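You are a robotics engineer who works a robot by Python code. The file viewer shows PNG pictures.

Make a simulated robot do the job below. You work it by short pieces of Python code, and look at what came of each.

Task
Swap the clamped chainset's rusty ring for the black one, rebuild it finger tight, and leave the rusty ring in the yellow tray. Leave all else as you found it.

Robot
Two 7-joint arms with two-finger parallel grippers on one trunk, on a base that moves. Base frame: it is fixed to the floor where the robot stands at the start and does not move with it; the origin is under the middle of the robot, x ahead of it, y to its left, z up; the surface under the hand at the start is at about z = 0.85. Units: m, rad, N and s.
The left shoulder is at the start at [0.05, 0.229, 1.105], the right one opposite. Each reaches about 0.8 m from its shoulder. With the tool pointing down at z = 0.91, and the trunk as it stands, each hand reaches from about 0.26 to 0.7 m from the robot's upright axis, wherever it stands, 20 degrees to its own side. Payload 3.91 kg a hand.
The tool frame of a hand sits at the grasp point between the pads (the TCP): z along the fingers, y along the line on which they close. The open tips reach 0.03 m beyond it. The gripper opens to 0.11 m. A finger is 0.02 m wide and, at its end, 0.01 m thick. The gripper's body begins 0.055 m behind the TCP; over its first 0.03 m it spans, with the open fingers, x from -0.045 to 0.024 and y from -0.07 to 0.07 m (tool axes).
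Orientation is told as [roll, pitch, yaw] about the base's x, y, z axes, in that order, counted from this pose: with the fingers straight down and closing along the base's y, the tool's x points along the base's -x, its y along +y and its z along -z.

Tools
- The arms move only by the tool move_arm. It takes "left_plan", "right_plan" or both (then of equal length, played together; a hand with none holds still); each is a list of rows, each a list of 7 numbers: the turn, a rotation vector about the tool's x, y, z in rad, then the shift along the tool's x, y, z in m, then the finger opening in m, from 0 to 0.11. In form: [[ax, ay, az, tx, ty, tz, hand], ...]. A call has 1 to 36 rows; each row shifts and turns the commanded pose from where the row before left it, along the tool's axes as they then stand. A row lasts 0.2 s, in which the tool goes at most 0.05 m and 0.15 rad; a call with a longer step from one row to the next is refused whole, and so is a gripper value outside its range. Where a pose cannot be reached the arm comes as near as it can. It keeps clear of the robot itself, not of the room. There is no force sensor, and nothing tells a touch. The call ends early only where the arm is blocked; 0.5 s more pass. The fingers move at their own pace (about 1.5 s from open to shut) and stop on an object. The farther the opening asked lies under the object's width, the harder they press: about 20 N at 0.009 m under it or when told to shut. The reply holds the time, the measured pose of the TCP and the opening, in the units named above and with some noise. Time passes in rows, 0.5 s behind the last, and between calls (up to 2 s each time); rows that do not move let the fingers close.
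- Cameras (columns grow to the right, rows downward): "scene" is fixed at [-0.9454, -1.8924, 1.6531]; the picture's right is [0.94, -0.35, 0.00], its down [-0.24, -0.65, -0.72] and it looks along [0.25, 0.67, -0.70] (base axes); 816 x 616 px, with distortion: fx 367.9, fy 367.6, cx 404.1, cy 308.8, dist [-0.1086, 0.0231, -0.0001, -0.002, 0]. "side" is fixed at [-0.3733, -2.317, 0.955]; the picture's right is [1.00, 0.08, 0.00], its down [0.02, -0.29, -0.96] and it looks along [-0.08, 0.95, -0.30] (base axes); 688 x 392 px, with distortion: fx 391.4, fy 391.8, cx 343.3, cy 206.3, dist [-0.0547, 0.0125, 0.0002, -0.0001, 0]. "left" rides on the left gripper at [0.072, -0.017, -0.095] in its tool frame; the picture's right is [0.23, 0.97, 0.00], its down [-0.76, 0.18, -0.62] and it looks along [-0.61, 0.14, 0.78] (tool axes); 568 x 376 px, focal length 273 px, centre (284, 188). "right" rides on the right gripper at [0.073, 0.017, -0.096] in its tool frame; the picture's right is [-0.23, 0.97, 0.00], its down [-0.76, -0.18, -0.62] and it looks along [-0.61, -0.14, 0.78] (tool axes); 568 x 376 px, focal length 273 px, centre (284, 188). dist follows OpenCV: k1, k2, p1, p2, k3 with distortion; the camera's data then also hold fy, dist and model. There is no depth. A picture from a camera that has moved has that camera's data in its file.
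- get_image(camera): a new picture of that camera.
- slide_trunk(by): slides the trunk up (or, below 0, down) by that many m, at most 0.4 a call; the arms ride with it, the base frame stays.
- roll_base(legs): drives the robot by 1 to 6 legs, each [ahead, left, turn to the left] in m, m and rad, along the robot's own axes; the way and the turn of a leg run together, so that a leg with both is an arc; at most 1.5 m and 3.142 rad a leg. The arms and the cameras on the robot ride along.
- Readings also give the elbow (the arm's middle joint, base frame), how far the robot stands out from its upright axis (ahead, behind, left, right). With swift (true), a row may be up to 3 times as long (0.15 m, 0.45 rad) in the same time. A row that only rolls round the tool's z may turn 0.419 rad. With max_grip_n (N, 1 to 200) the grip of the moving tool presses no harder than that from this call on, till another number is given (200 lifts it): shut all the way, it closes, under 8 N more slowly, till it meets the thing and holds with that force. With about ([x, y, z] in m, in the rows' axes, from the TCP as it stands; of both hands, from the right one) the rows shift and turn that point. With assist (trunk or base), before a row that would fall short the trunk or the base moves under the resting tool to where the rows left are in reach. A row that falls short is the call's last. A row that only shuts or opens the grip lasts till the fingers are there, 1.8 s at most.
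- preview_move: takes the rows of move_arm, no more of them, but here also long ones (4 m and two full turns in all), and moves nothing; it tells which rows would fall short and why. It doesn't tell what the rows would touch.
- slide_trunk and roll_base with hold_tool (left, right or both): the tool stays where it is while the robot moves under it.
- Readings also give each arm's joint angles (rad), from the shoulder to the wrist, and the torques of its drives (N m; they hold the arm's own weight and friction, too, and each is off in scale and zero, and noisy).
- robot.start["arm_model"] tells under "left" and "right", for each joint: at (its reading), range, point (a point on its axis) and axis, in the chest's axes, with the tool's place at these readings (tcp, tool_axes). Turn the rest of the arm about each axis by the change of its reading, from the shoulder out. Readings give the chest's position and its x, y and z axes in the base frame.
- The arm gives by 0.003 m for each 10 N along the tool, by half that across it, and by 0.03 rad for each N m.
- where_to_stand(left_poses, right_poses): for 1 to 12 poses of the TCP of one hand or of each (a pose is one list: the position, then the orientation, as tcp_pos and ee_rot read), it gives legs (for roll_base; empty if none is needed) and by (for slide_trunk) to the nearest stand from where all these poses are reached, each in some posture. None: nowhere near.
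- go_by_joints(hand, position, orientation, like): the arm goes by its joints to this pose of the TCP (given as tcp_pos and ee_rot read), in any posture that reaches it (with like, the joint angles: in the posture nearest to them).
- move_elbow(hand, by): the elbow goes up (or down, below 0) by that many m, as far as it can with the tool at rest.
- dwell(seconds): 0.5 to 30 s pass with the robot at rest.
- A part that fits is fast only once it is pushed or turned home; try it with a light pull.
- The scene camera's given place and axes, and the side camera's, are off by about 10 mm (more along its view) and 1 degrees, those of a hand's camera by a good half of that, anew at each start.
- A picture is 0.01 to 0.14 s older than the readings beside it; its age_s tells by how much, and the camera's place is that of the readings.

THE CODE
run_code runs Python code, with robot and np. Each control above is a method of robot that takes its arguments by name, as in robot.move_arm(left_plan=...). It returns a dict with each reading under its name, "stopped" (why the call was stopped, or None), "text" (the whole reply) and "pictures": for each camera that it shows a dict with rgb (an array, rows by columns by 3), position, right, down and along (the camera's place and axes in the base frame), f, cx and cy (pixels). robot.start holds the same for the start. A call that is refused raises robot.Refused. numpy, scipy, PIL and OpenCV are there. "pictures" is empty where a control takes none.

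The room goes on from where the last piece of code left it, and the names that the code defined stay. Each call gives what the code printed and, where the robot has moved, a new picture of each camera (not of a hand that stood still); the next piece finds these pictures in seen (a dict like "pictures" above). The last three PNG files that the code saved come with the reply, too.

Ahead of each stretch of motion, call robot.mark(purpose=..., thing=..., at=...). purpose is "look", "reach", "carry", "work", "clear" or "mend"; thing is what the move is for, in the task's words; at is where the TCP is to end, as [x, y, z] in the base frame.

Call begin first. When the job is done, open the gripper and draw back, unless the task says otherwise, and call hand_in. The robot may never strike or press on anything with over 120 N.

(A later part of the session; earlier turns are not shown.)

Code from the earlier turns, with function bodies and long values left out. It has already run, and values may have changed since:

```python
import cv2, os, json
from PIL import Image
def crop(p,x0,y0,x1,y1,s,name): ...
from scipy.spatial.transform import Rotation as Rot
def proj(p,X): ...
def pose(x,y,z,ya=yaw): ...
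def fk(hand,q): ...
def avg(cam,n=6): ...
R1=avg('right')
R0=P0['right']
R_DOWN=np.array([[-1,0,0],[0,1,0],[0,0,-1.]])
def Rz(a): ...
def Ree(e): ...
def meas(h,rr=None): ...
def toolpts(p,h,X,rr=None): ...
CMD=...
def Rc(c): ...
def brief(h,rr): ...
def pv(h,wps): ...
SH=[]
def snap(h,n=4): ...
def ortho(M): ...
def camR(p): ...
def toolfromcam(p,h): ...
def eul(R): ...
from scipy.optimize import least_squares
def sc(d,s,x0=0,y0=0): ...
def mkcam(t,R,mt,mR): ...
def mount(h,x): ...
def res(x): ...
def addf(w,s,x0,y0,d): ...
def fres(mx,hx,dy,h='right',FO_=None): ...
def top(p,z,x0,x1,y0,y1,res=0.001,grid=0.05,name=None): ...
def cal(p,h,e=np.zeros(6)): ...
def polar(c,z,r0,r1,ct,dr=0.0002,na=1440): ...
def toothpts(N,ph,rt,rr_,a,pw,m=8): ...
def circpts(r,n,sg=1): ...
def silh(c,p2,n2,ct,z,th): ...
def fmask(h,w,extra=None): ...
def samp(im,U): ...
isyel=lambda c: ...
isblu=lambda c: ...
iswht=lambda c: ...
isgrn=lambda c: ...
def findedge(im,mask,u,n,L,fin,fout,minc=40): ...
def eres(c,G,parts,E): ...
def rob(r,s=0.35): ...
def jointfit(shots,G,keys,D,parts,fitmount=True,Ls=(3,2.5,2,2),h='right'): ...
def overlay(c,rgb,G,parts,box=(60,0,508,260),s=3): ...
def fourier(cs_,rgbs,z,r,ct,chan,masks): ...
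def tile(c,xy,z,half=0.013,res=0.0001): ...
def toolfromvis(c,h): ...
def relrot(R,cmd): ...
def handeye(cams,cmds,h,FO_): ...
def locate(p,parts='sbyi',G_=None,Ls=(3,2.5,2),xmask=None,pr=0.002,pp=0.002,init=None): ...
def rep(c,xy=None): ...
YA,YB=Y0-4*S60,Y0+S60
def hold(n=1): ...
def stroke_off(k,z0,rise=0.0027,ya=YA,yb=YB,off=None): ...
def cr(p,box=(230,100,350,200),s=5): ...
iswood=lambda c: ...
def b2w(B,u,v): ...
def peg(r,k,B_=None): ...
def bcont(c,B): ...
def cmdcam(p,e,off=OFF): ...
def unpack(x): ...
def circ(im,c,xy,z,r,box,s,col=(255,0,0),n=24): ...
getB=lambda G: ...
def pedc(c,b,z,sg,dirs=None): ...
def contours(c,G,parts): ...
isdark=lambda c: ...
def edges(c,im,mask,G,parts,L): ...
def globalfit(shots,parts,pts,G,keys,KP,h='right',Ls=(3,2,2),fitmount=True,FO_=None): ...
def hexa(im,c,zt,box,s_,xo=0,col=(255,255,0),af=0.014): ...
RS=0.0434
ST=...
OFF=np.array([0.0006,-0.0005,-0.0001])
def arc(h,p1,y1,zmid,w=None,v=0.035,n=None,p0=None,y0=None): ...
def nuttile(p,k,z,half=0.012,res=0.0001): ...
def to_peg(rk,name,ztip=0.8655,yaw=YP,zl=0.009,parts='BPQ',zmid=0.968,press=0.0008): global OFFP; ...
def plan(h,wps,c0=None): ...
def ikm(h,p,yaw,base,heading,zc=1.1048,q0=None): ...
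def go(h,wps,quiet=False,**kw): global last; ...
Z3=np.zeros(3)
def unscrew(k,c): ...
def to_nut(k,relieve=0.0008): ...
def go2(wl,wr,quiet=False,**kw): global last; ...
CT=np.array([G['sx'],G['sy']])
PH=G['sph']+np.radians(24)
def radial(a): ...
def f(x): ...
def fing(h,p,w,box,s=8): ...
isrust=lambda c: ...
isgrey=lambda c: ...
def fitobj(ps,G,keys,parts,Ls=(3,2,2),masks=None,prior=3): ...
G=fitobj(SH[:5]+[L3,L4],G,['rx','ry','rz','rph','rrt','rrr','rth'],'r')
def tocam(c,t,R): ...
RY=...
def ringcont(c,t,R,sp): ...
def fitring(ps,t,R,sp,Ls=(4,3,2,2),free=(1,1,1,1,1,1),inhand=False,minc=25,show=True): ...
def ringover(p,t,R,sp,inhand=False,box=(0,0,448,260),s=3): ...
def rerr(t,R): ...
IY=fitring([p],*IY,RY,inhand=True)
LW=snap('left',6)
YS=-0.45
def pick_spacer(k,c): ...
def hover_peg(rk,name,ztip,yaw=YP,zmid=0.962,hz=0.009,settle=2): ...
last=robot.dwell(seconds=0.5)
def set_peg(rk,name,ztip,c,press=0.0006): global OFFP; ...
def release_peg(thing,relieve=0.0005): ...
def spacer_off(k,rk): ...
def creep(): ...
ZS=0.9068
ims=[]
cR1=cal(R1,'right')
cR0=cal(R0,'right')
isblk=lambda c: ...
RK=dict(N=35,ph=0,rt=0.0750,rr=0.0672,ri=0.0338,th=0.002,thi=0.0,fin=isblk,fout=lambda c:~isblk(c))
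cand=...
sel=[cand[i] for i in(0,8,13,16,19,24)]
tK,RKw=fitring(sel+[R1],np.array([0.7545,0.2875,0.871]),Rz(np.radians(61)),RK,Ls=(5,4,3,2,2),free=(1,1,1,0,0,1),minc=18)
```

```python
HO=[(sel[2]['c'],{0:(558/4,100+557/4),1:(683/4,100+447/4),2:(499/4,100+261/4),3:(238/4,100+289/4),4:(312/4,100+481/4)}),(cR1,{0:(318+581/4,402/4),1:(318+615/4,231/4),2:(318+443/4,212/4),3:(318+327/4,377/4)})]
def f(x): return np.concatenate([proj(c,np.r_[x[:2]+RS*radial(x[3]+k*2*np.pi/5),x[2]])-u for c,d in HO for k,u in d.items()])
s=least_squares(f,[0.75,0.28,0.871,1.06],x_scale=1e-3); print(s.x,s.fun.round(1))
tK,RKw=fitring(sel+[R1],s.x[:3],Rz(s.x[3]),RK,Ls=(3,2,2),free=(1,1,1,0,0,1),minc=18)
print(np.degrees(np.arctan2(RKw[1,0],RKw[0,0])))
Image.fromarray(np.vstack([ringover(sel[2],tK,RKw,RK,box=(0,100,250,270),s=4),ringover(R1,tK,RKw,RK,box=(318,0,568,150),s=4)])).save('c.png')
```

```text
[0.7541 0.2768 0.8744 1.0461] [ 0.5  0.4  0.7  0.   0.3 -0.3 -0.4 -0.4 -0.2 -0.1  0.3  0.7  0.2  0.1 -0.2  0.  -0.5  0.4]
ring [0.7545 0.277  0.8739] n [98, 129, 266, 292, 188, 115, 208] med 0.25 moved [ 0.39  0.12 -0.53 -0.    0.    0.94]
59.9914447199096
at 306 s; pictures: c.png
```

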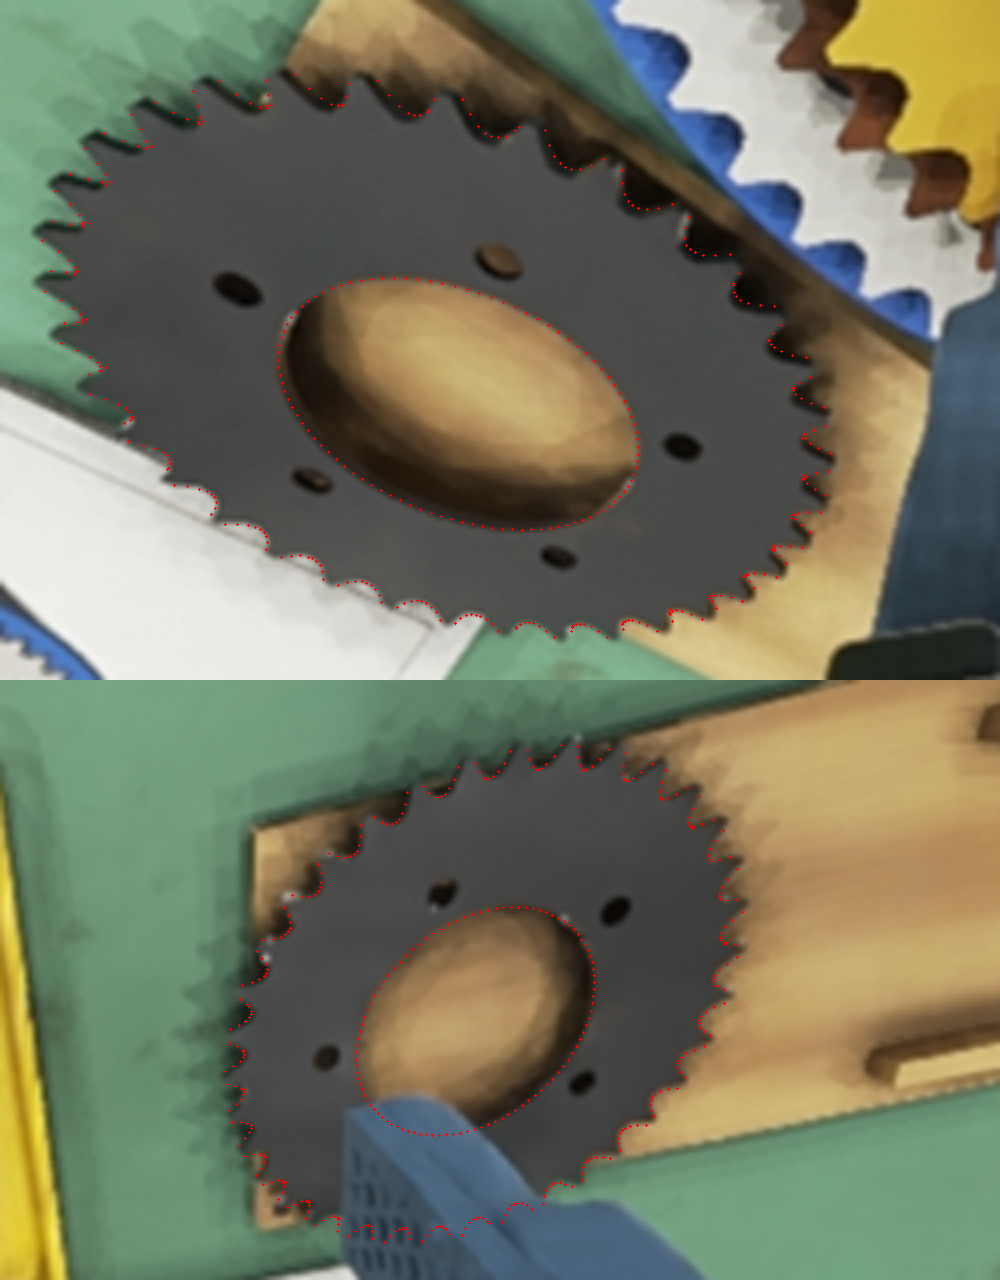

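```python
q=release_peg('spacer'); h='right'; p1=CMD[h]['p']+[0,0,0.014]
aR=PH+np.radians(252); GR=CT+0.0535*radial(aR); YR=aR-1.5*np.pi; print(GR,YR)
robot.mark(purpose="reach",thing="rusty ring",at=[*GR,0.9313])
go(h,[dict(p=p1,v=0.007)]+arc(h,np.r_[GR,0.96]-OFF,YR,0.968,w=0.052,p0=p1)+[dict(p=np.r_[GR,0.946]-OFF,v=0.008),dict(p=np.r_[GR,0.9313]-OFF,v=0.005),hold(1)])
p=snap(h); c=locate(p,'sb'); rep(c,GR)
RR=dict(RK,fin=isrust,fout=lambda c:~isrust(c),thi=0.003)
tR,RRw=fitring([p],np.r_[CT,0.905],Rz(PH),RR); print(rerr(tR,RRw))
Image.fromarray(ringover(p,tR,RRw,RR,box=(120,0,568,260))).save('a.png'); Image.fromarray(cr(q,s=3)).save('b.png')
```

```text
[0.5646 0.2277] 0.11658796179987974
right t=311.8 p=[0.5648, 0.2274, 0.9319] rot=[-0.002, 0.0, 0.117] w=0.0516 q=[1.62, 0.049, -1.56, 1.614, -1.52, 1.583, -1.422] tq=[13.43, 0.61, 6.04, -0.58, -0.07, -0.11, 0.06] stop=None
tip [0.5643 0.2265 0.9015] off [-0.69 -0.22  0.47] rot [-1.2  0.1 -1.1] n [112, 20] med 0.10 err [-0.37 -1.26]
ring [0.5582 0.2812 0.9053] n [208] med 0.23 moved [-0.21  0.29  0.29  0.32 -1.17 -1.57]
centre err [-0.21  0.29] z 0.9053 yaw err -1.6 mrad tilt [ 0.3 -1.2]
at 312 s; pictures: scene, right, side, a.png, b.png
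```

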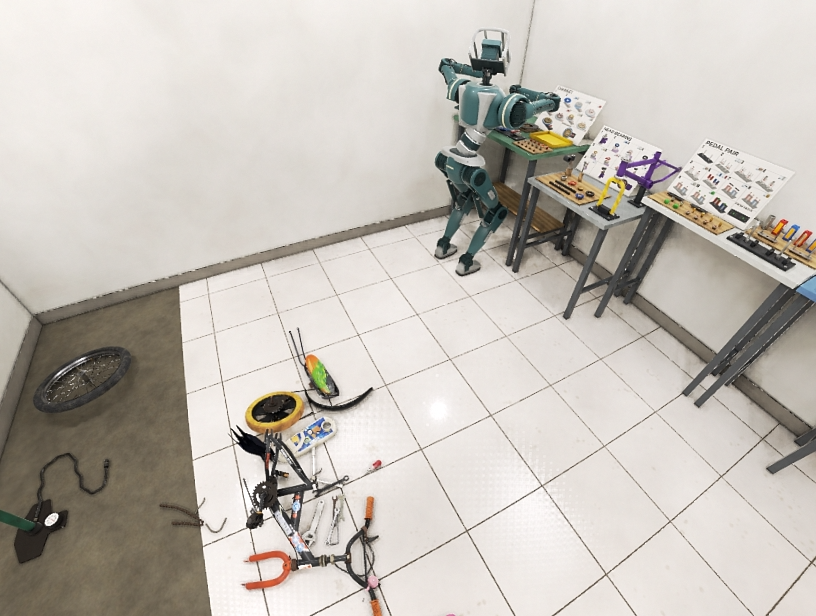

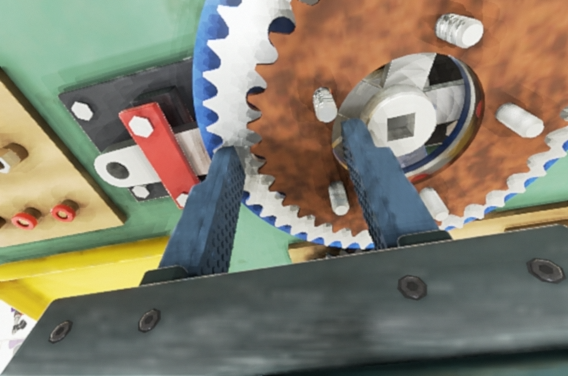

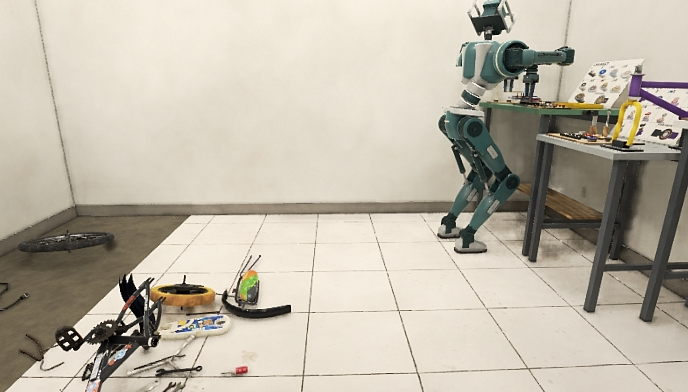

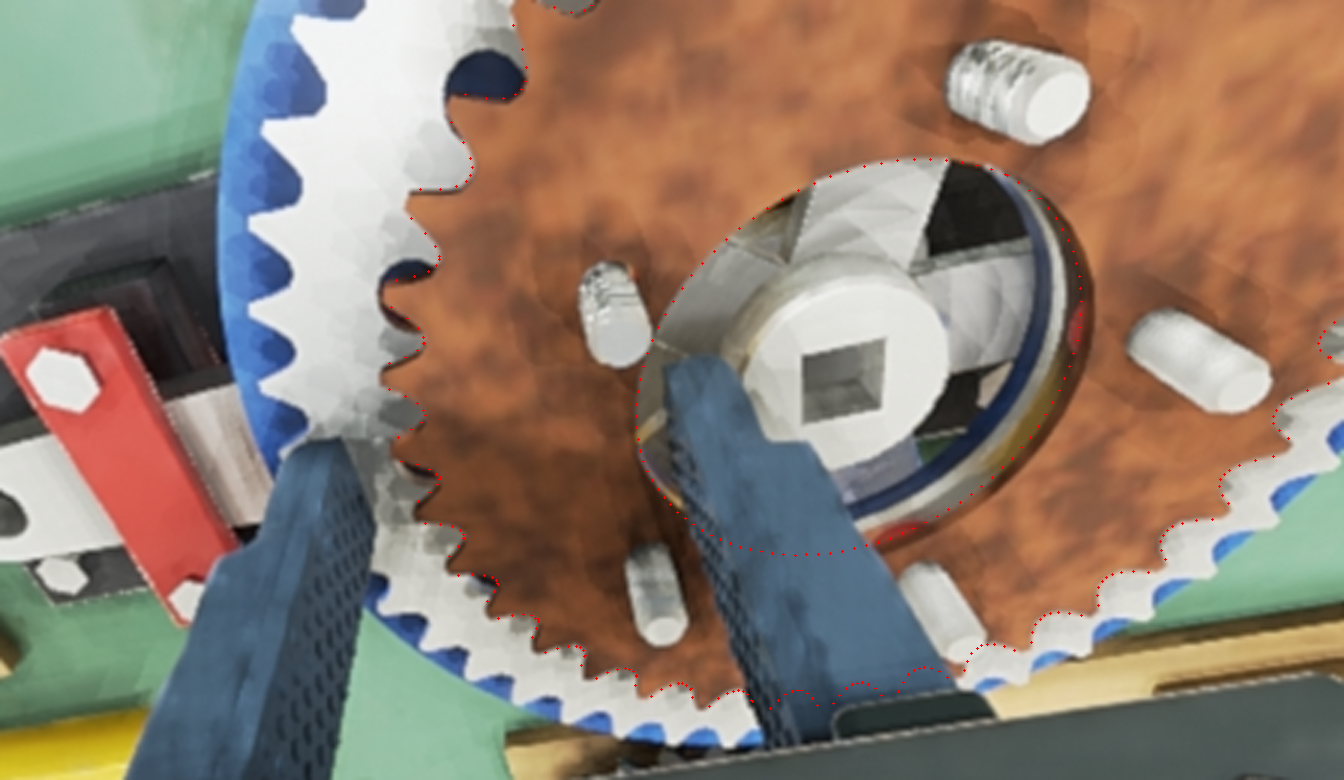

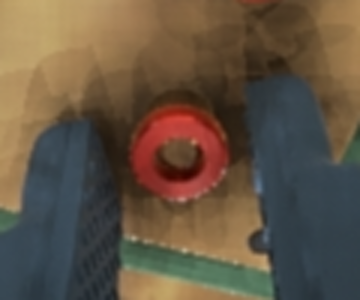

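```python
go(h,[dict(p=CMD[h]['p']+[0.0002,0.0009,-0.0002]),hold(1),dict(w=0.03)])
p=snap(h); c=locate(p,'sb'); rep(c,GR); tR,RRw=fitring([p],tR,RRw,RR); print(rerr(tR,RRw))
IR=(c['R'].T@(tR-c['t']),c['R'].T@RRw); print(IR[0])
robot.mark(purpose="carry",thing="rusty ring to the yellow tray",at=[0.775,-0.01,0.885])
p0=CMD[h]['p'].copy()
go(h,[dict(p=p0+[0,0,0.008],v=0.002),hold(1)])
p=snap(h); c=locate(p,'sb'); rep(c,GR); IR=fitring([p],*IR,RR,inhand=True); print(rerr(c['t']+c['R']@IR[0],c['R']@IR[1]))
Image.fromarray(ringover(p,*IR,RR,True,box=(120,0,568,260))).save('a.png')
```

```text
right t=313.0 p=[0.5652, 0.2276, 0.9298] rot=[-0.002, 0.0, 0.117] w=0.0416 q=[1.618, 0.045, -1.562, 1.609, -1.524, 1.581, -1.424] tq=[14.6, 0.34, 6.92, -1.46, -0.02, 0.15, 0.09] stop=None
tip [0.5645 0.2277 0.9003] off [-0.64  0.01 -0.58] rot [-0.3 -0.1 -1.3] n [108, 17] med 0.13 err [-0.13 -0.1 ]
ring [0.5584 0.2803 0.9052] n [198] med 0.26 moved [ 0.16 -0.87 -0.11  0.31 -2.08 -0.21]
centre err [-0.05 -0.58] z 0.9052 yaw err -1.8 mrad tilt [ 0.6 -3.2]
[0.     0.053  0.0251]
right t=314.1 p=[0.5657, 0.2259, 0.9386] rot=[-0.004, -0.005, 0.117] w=0.0416 q=[1.632, 0.045, -1.552, 1.609, -1.513, 1.593, -1.424] tq=[15.22, -0.17, 7.19, -1.72, -0.09, -0.03, 0.06] stop=None
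tip [0.5646 0.2277 0.9079] off [-0.5   0.02 -0.93] rot [-0.9 -1.9 -0.4] n [104, 17] med 0.11 err [ 0.01 -0.08]
ring [0.0001 0.053  0.0249] n [201] med 0.20 moved [ 0.08  0.03 -0.14  1.    2.73  0.16]
centre err [-0.04 -0.55] z 0.9129 yaw err -1.1 mrad tilt [-1.4 -2.4]
at 314 s; pictures: scene, right, side, a.png
```

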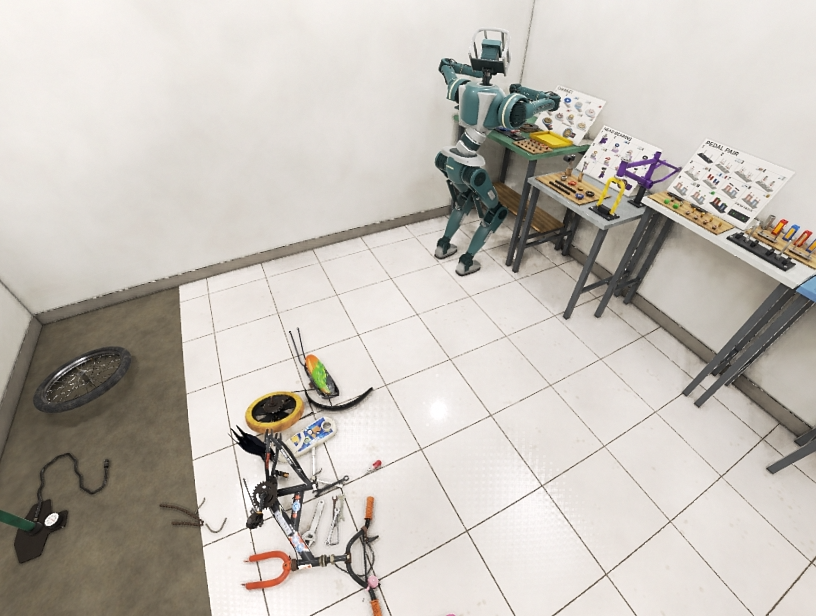

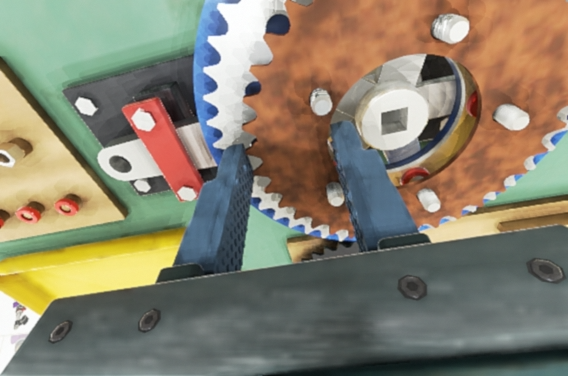

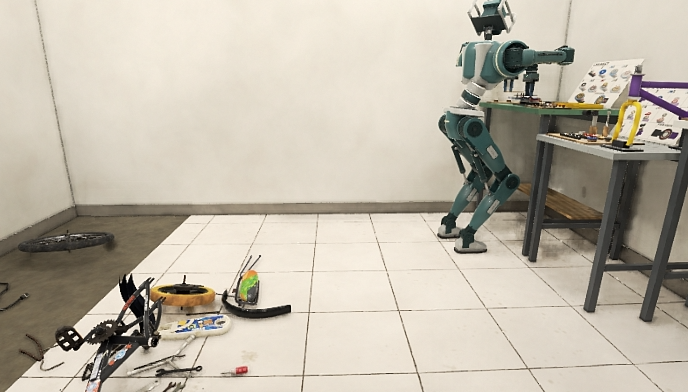

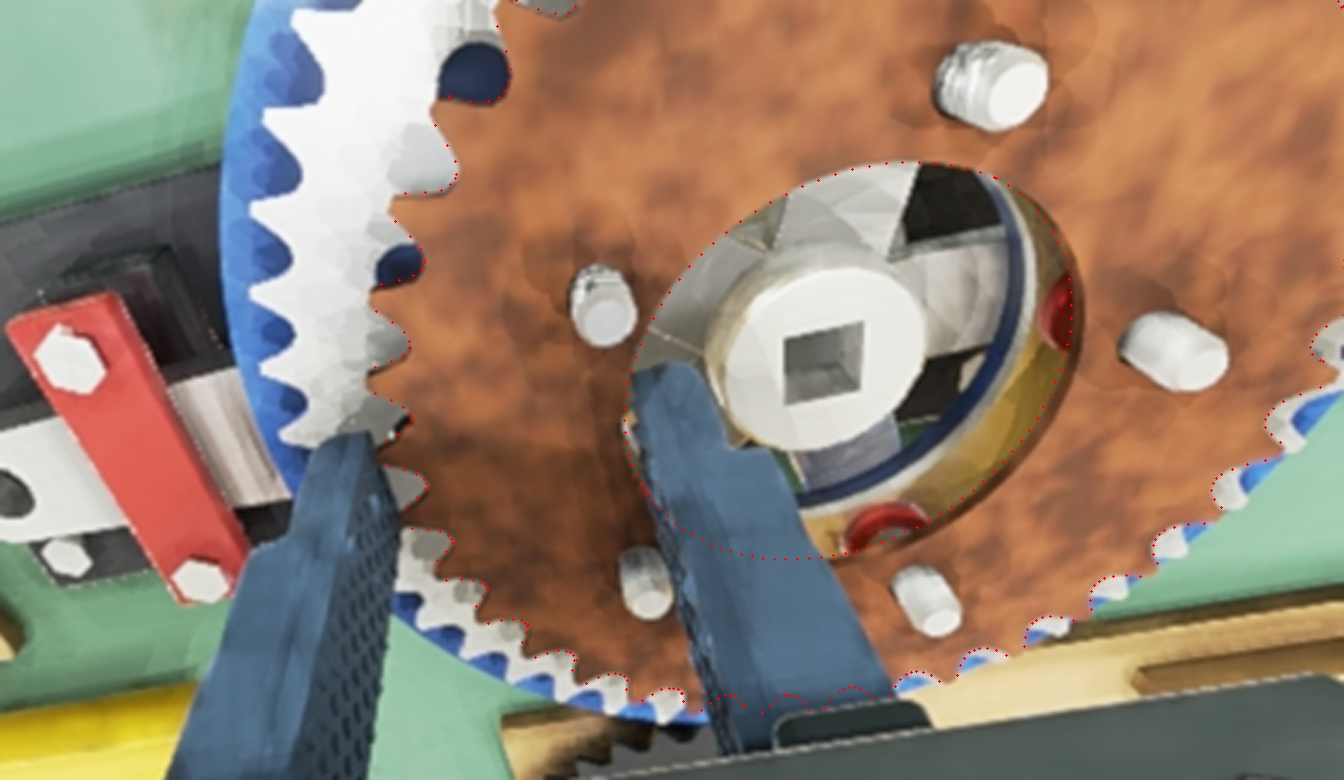

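```python
go(h,[dict(p=p0+[0,0,0.022],v=0.003),dict(p=p0+[0,0,0.031],v=0.005),hold(1)])
p=snap(h); c=locate(p,'sb'); rep(c,GR); IR=fitring([p],*IR,RR,inhand=True); tw=c['t']+c['R']@IR[0]; print(rerr(tw,c['R']@IR[1])); PU=p
assert tw[2]>0.931
go(h,arc(h,[0.7745,-0.0112,0.925],YR,0.968,v=0.04)+[hold(1)])
p=snap(h); p['c']=cmdcam(p,np.zeros(6),off=np.array([0.0005,0,-0.0005])); IR=fitring([p],*IR,RR,inhand=True); PT=p
top(dict(p['c'],rgb=p['rgb']),0.872,0.64,0.9,-0.13,0.2,res=0.0004,grid=0.02,name='b.png'); crop(PU,120,0,568,260,3,'a.png')
```

```text
right t=315.9 p=[0.5657, 0.2277, 0.9621] rot=[-0.004, -0.003, 0.114] w=0.0416 q=[1.669, 0.044, -1.515, 1.599, -1.475, 1.63, -1.428] tq=[14.69, -0.25, 7.22, -1.83, -0.01, -0.06, -0.04] stop=None
tip [0.565  0.2276 0.9321] off [-0.16 -0.08  0.21] rot [-0.7 -1.1 -0.7] n [56, 6] med 0.08 err [ 0.35 -0.18]
ring [0.0001 0.0531 0.0249] n [208] med 0.25 moved [ 0.    0.03 -0.04  1.87 -1.57  0.15]
centre err [ 0.31 -0.61] z 0.9371 yaw err -1.5 mrad tilt [-2.8 -3.4]
right t=318.8 p=[0.7731, -0.012, 0.925] rot=[-0.004, -0.004, 0.118] w=0.0416 q=[1.58, 0.705, -1.546, 1.522, -1.571, 1.602, -2.173] tq=[15.77, 0.31, 7.05, -1.44, -0.04, -0.19, -0.01] stop=None
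ring [0.0002 0.0531 0.0247] n [162] med 0.19 moved [ 0.06  0.06 -0.17 -2.99  5.05 -0.36]
at 319 s; pictures: scene, right, side, b.png, a.png
```

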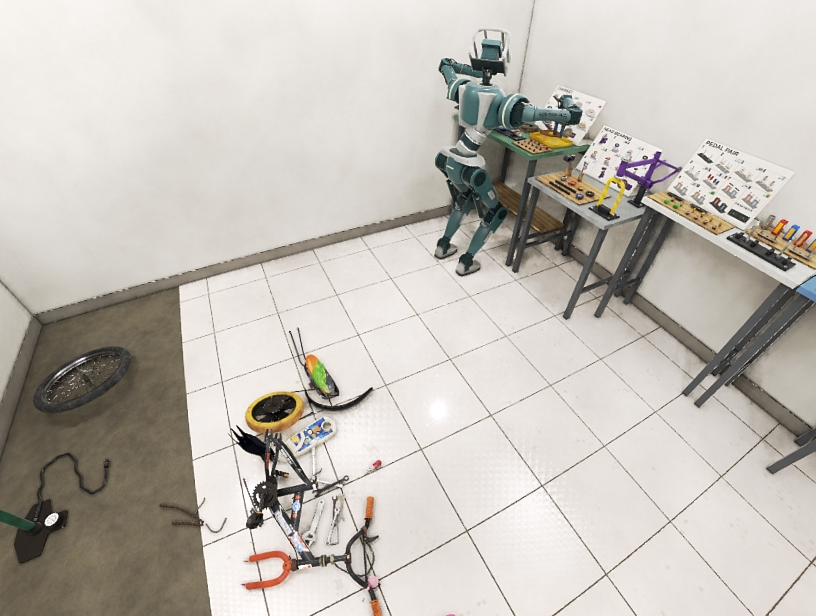

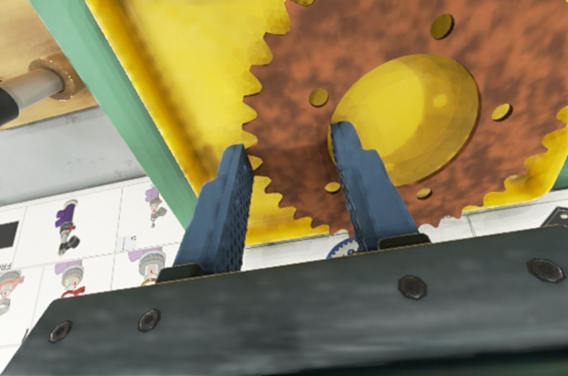

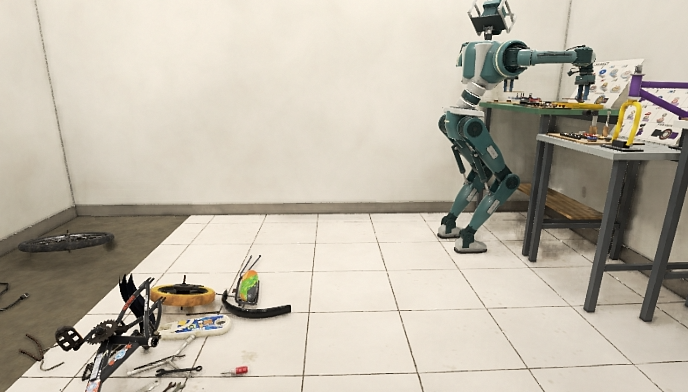

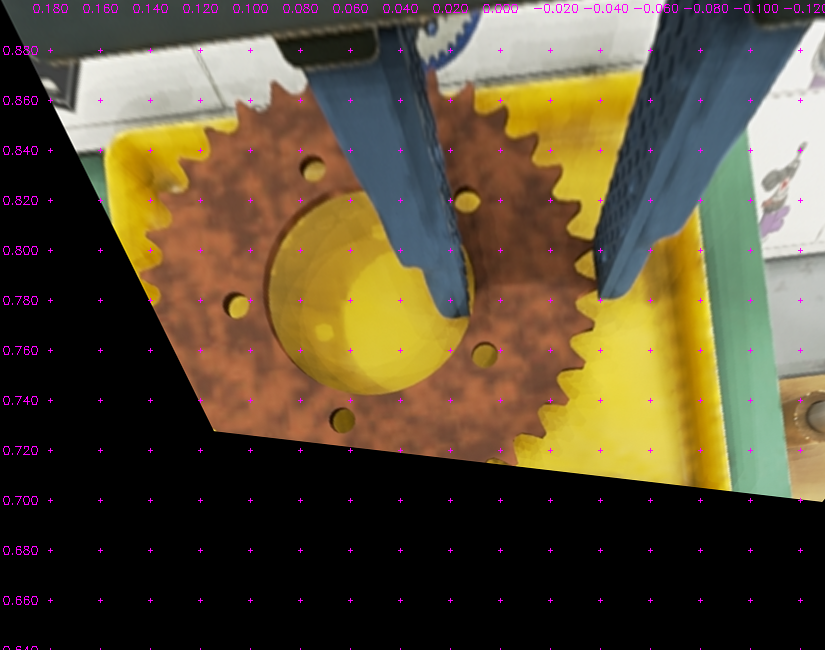

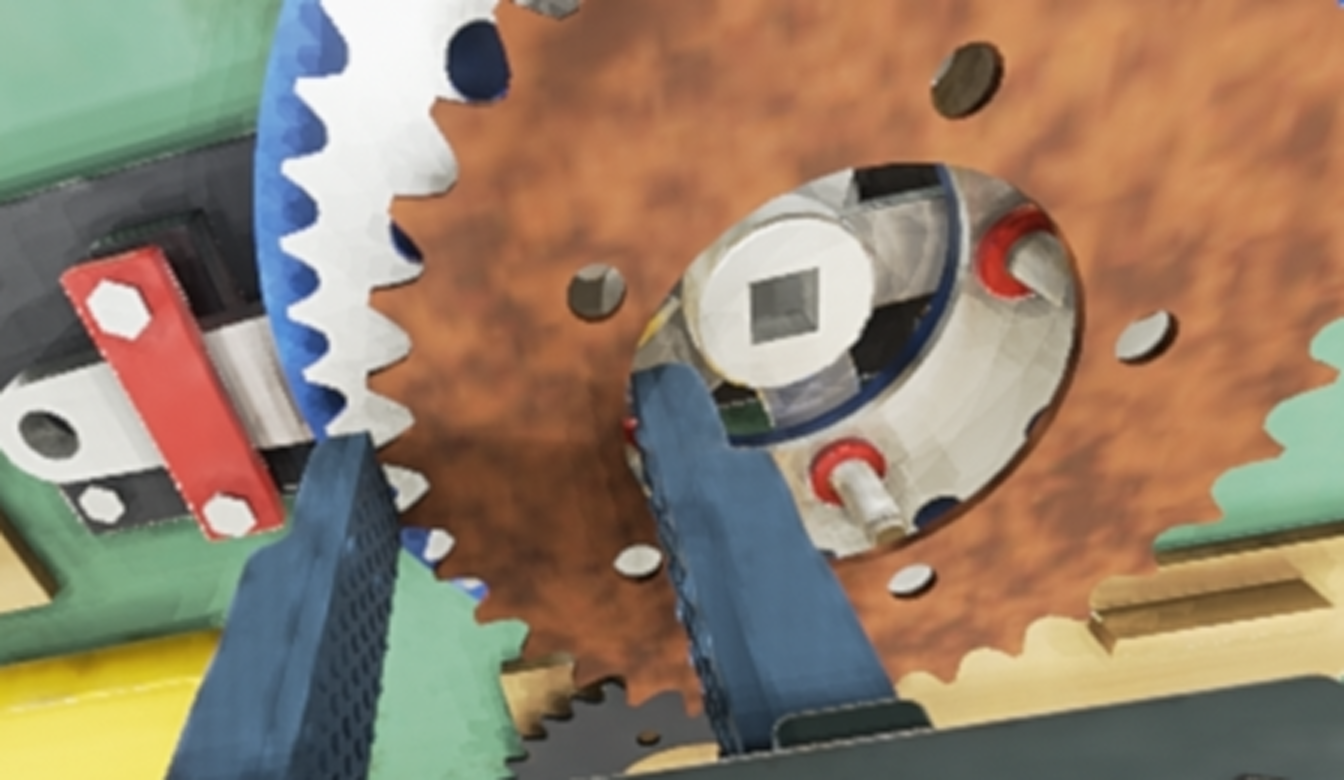

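```python
go(h,[dict(p=[0.7752,-0.0112,0.895],v=0.012),dict(p=[0.7752,-0.0112,0.8840],v=0.004),hold(1)])
p=snap(h); IR=fitring([p],*IR,RR,inhand=True); crop(p,60,0,568,260,2.5,'a.png')
print(toolfromcam(p,h)[0])
```

```text
right t=320.3 p=[0.775, -0.0116, 0.884] rot=[-0.002, -0.004, 0.118] w=0.0416 q=[1.511, 0.7, -1.571, 1.508, -1.616, 1.529, -2.182] tq=[15.43, 0.29, 6.42, -1.13, -0.04, -0.29, 0.04] stop=None
ring [-0.      0.0531  0.0252] n [82] med 0.19 moved [-0.21 -0.08  0.5  -0.06 -6.97 -0.21]
[ 0.7755 -0.0116  0.8836]
at 320 s; pictures: scene, right, side, a.png
```

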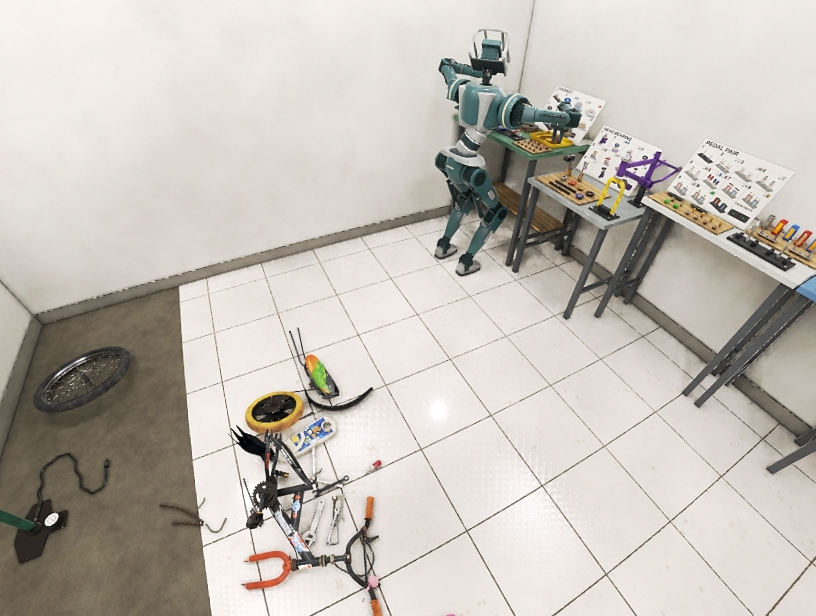

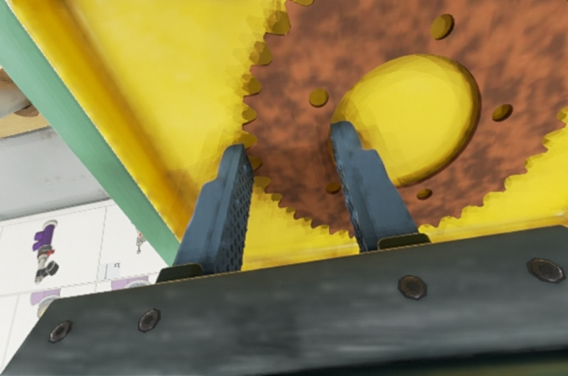

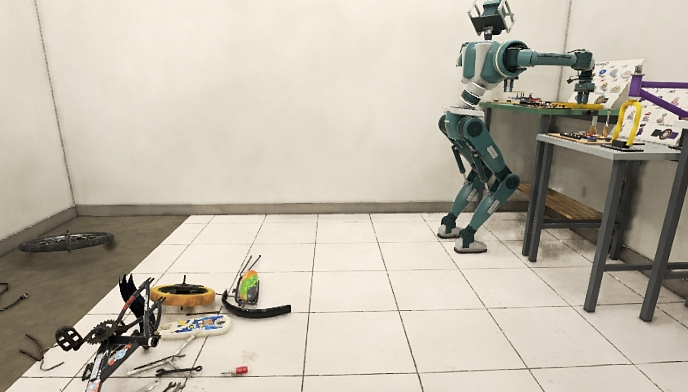

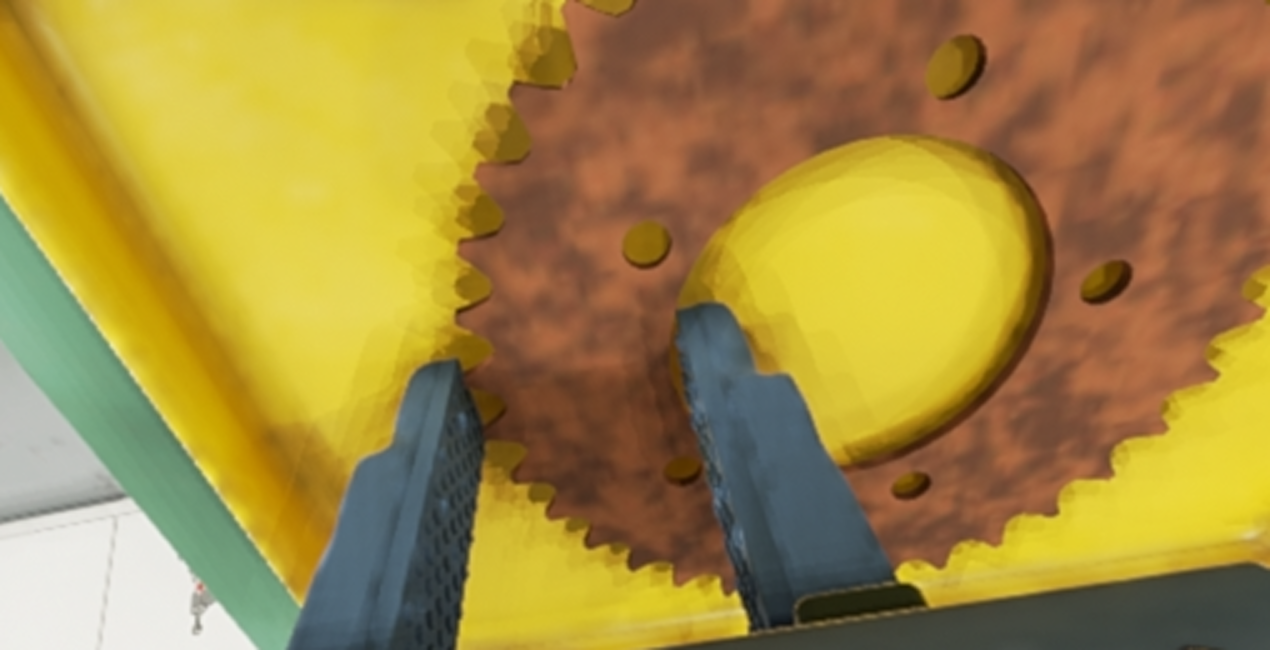

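```python
p0=CMD[h]['p'].copy()
robot.mark(purpose="clear",thing="rusty ring in the yellow tray",at=list(p0+[0,0,0.03]))
go(h,[dict(w=0.052),hold(1)]); q=snap(h); crop(q,60,0,568,260,2,'a.png')
aK=np.arctan2(RKw[1,0],RKw[0,0])+np.pi; GK=tK[:2]+0.0535*radial(aK); YK=aK-1.5*np.pi; print(GK,YK)
robot.mark(purpose="reach",thing="black ring",at=[*GK,0.899])
p1=p0+[0,0,0.024]; OK_=np.array([0.0,0.0003,0.0])
go(h,[dict(p=p1,v=0.008)]+arc(h,np.r_[GK,0.925]-OK_,YK,0.938,p0=p1,v=0.04)+[dict(p=np.r_[GK,0.915]-OK_,v=0.006),hold(1)])
p=snap(h); p['c']=cmdcam(p,np.zeros(6),off=Z3); PK=p
t2,R2=fitring([p],tK,RKw,RK,minc=18,Ls=(5,4,3,2,2)); print((t2-tK)*1000,Rot.from_matrix(R2@RKw.T).as_rotvec()*1000)
Image.fromarray(ringover(p,t2,R2,RK,box=(120,0,568,260))).save('b.png')
```

```text
right t=321.1 p=[0.7752, -0.0117, 0.8839] rot=[-0.001, -0.005, 0.115] w=0.0517 q=[1.511, 0.7, -1.571, 1.506, -1.616, 1.529, -2.183] tq=[13.73, -0.17, 5.42, -0.41, 0.14, -0.15, 0.05] stop=None
[0.7277 0.2306] -0.5237480934043068
right t=324.4 p=[0.7277, 0.2297, 0.9153] rot=[0.0, 0.0, -0.522] w=0.0519 q=[1.562, -0.014, -1.553, 0.984, -1.588, 1.58, -1.356] tq=[16.97, -0.3, 4.84, -0.89, -0.13, -0.17, 0.16] stop=None
ring [0.7552 0.2759 0.8725] n [195] med 0.20 moved [ 0.72 -1.1  -1.37 -4.74 -1.82 -3.65]
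[ 0.7155 -1.0994 -1.3733] [-4.7447 -1.8173 -3.6474]
at 324 s; pictures: scene, right, side, a.png, b.png
```

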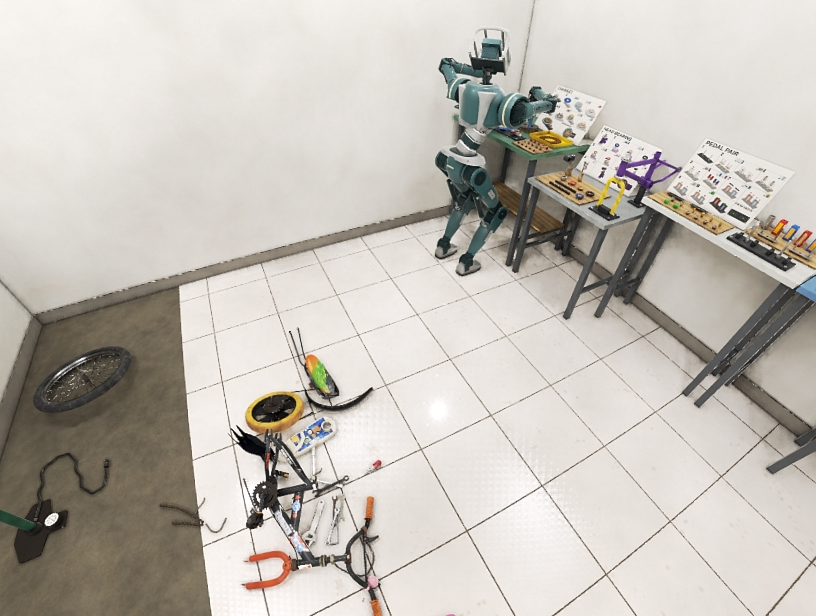

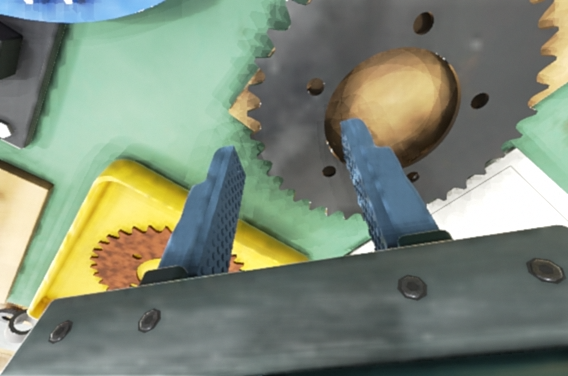

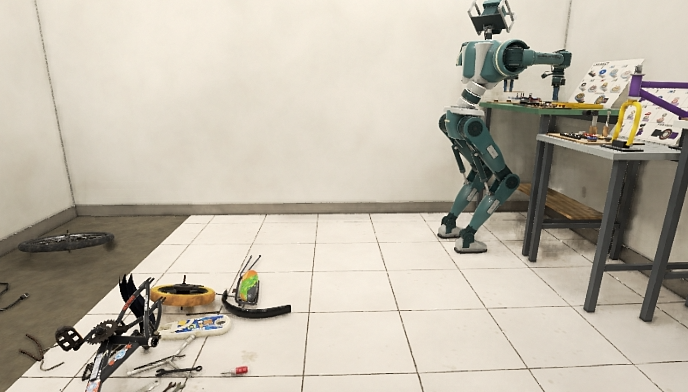

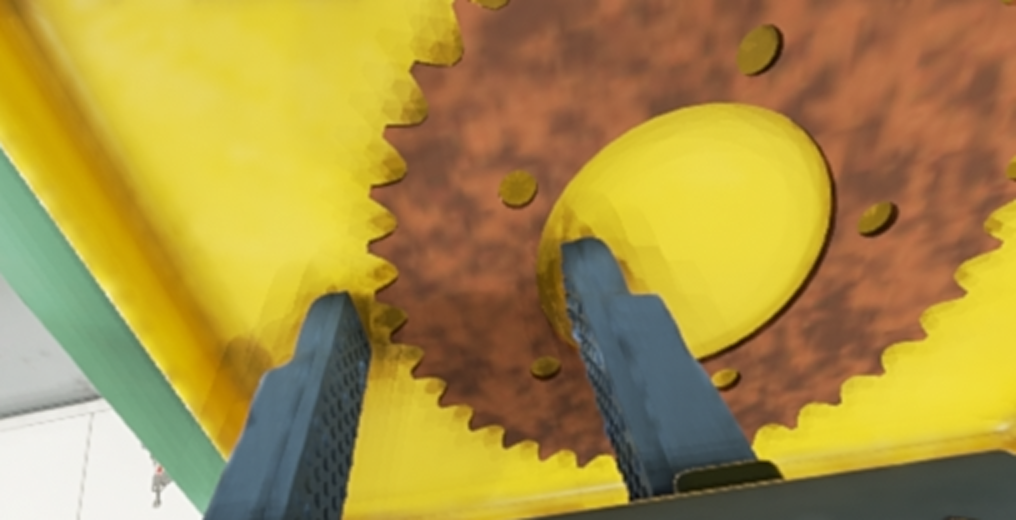

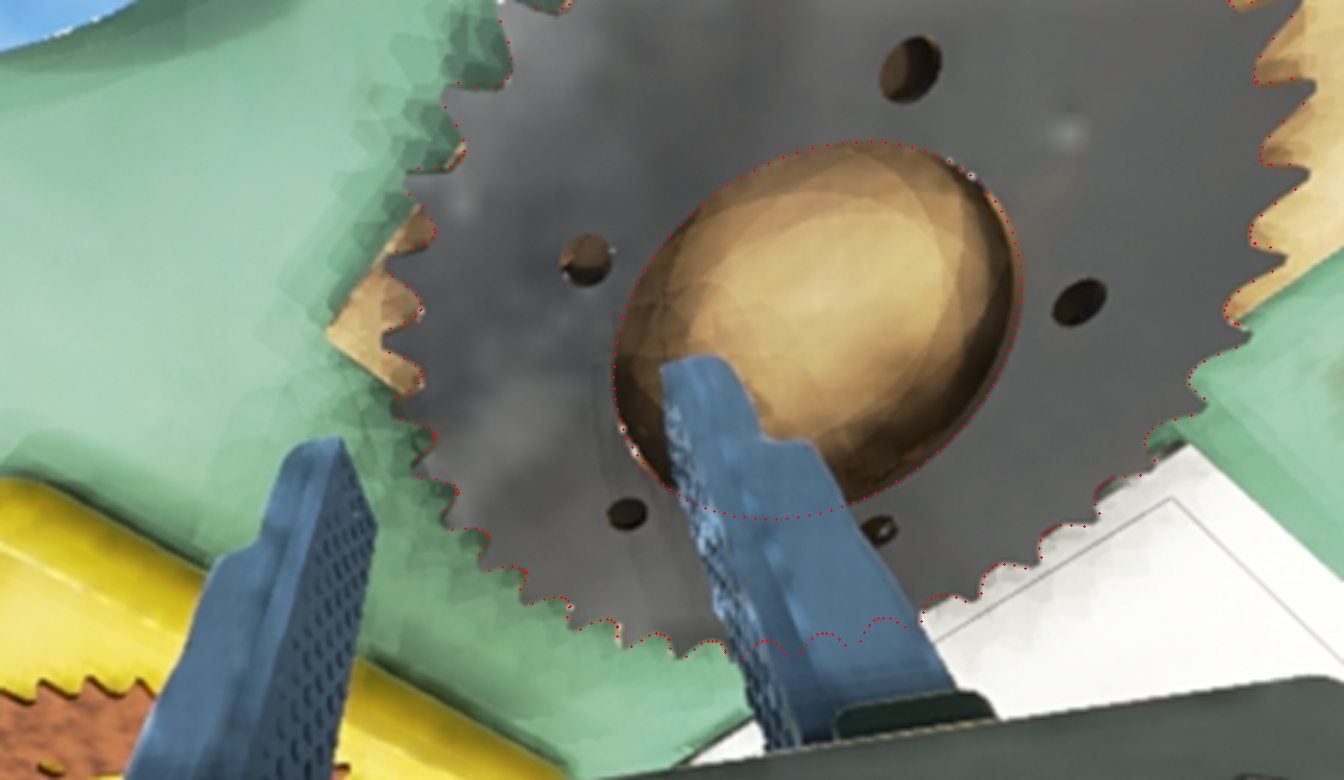

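```python
aK2=np.arctan2(R2[1,0],R2[0,0])+np.pi; g=np.r_[t2[:2]+0.053*radial(aK2),t2[2]-0.0046+0.03]
g[:2]=0.7*g[:2]+0.3*CMD[h]['p'][:2]
go(h,[dict(p=np.r_[g[:2],0.909],yaw=aK2-1.5*np.pi,v=0.006),dict(p=g,v=0.004),hold(1)])
p=snap(h); c=cmdcam(p,np.zeros(6),off=Z3); t_,R_=CMD[h]['p'],Rc(CMD[h])
IK=fitring([p],R_.T@(t2-t_),R_.T@R2,RK,inhand=True,minc=18); e=IK[0]-[0,0.053,0.0253]; print(e*1000)
assert np.abs(e).max()<0.002
go(h,([dict(p=CMD[h]['p']+R_@(e*0.6)),hold(1)] if np.abs(e).max()>0.0008 else [])+[dict(w=0.03)])
p=snap(h); IK=fitring([p],*IK,RK,inhand=True,minc=18); print(IK[1]); print(IR[1])
Image.fromarray(ringover(p,*IK,RK,True,box=(120,0,568,260))).save('a.png')
```

```text
right t=325.7 p=[0.7286, 0.231, 0.8985] rot=[0.0, 0.0, -0.53] w=0.0519 q=[1.534, -0.014, -1.569, 0.974, -1.604, 1.552, -1.354] tq=[16.89, -0.18, 5.17, -1.08, -0.01, -0.11, 0.05] stop=None
ring [0.0013 0.0529 0.0243] n [164] med 0.21 moved [ 1.61 -0.21 -1.16  0.97  4.24 -4.  ]
[ 1.342  -0.1141 -1.0448]
right t=326.6 p=[0.7281, 0.2303, 0.8994] rot=[0.002, 0.0, -0.53] w=0.0415 q=[1.534, -0.012, -1.569, 0.981, -1.604, 1.552, -1.351] tq=[16.61, -0.62, 5.49, -0.94, -0.06, -0.11, 0.05] stop=None
ring [0.0003 0.053  0.0239] n [154] med 0.21 moved [-1.01  0.09 -0.34  3.23  2.66  4.17]
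[[-0.0001  1.     -0.003 ]
 [ 1.      0.0002  0.0074]
 [ 0.0074 -0.003  -1.    ]]
[[-0.9511  0.3088  0.004 ]
 [ 0.3088  0.9511 -0.0007]
 [-0.004   0.0006 -1.    ]]
at 327 s; pictures: scene, right, side, a.png
```

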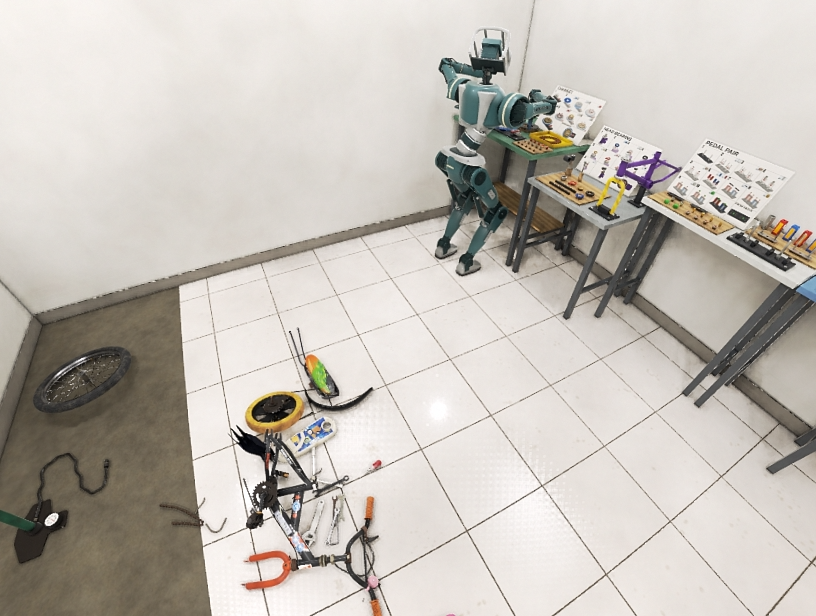

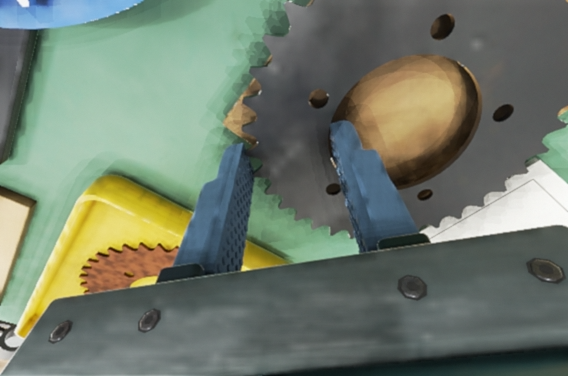

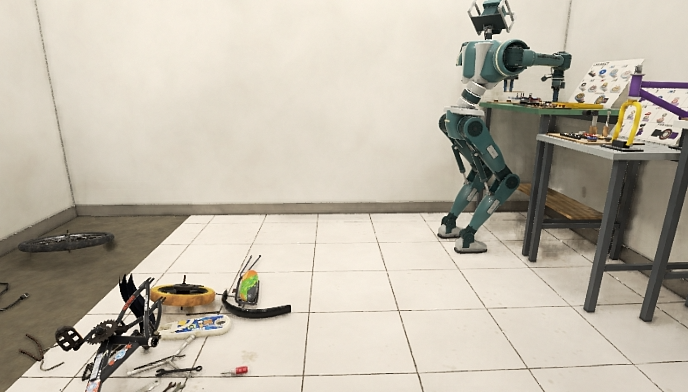

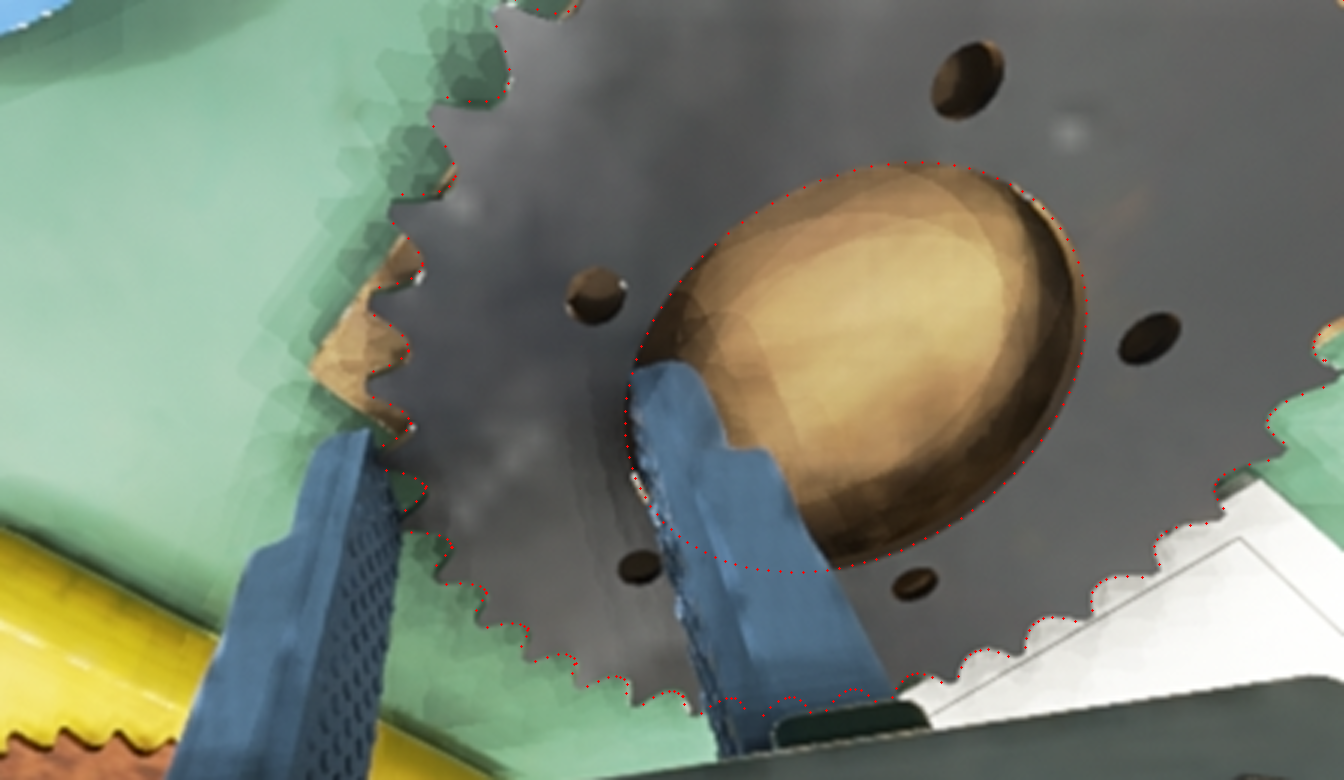

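```python
robot.mark(purpose="carry",thing="black ring onto the studs",at=[*GR,0.929])
p0=CMD[h]['p'].copy(); OR=np.array([-0.0004,0.0,0.0])
def tcp_for(I,ztop,psi0):
    """commanded TCP and yaw that put the in-hand ring I on the stud circle"""
    R_=Rz(psi0)@R_DOWN@I[1]; a=np.arctan2(R_[1,0],R_[0,0]); psi=psi0-((a-PH+np.pi/5)%(2*np.pi/5)-np.pi/5)
    return np.r_[CT,ztop]-Rz(psi)@R_DOWN@I[0],psi
tg,psi=tcp_for(IK,0.9305,YR); print(tg,psi)
p1=p0+[0,0,0.012]; p2=p0+[-0.002,0,0.04]; p3=p0+[-0.008,0,0.06]
go(h,[dict(p=p1,v=0.004),dict(p=p2,v=0.014),dict(p=p3,v=0.022)]+arc(h,tg-OR+[0,0,0.01],psi,0.968,p0=p3,v=0.035)+[dict(p=tg-OR,v=0.004),hold(1)])
def ringstate(h,I,sp,minc=18):
    p=snap(h); c=locate(p,'sb'); rep(c); I=fitring([p],*I,sp,inhand=True,minc=minc); t,R=c['t']+c['R']@I[0],c['R']@I[1]; print(rerr(t,R)); return p,I,t,R
p,IK,t,R=ringstate(h,IK,RK)
im=ringover(p,*IK,RK,True,box=(120,0,568,260)); box=np.array((120,0,568,260))
for k in ST: circ(im,p['c'],ST[k],t[2],0.0044,box,3,(255,255,0),n=16)
for u,n in contours(p['c'],G,'sb'):
    for q in (u-box[:2])*3-0.5: cv2.circle(im,tuple(q.round().astype(int)),1,(0,255,0),-1)
Image.fromarray(im).save('a.png')
```

```text
[0.5649 0.2283 0.9544] 0.11672457559549665
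right t=330.3 p=[0.5647, 0.2292, 0.9538] rot=[0.001, 0.0, 0.114] w=0.0413 q=[1.614, 0.042, -1.497, 1.602, -1.524, 1.644, -1.424] tq=[14.34, -0.47, 6.65, -1.29, -0.19, -0.15, 0.09] stop=None
tip [0.5646 0.2285 0.9239] off [-0.72  0.18 -0.58] rot [ 1.2  0.8 -2.1] n [62, 14] med 0.13
ring [-0.0002  0.0533  0.0246] n [136] med 0.20 moved [-0.52  0.31  0.67 -2.77  0.24 -0.98]
centre err [0.31 0.55] z 0.9294 yaw err -1.1 mrad tilt [-3.8  3.4]
at 330 s; pictures: scene, right, side, a.png
```

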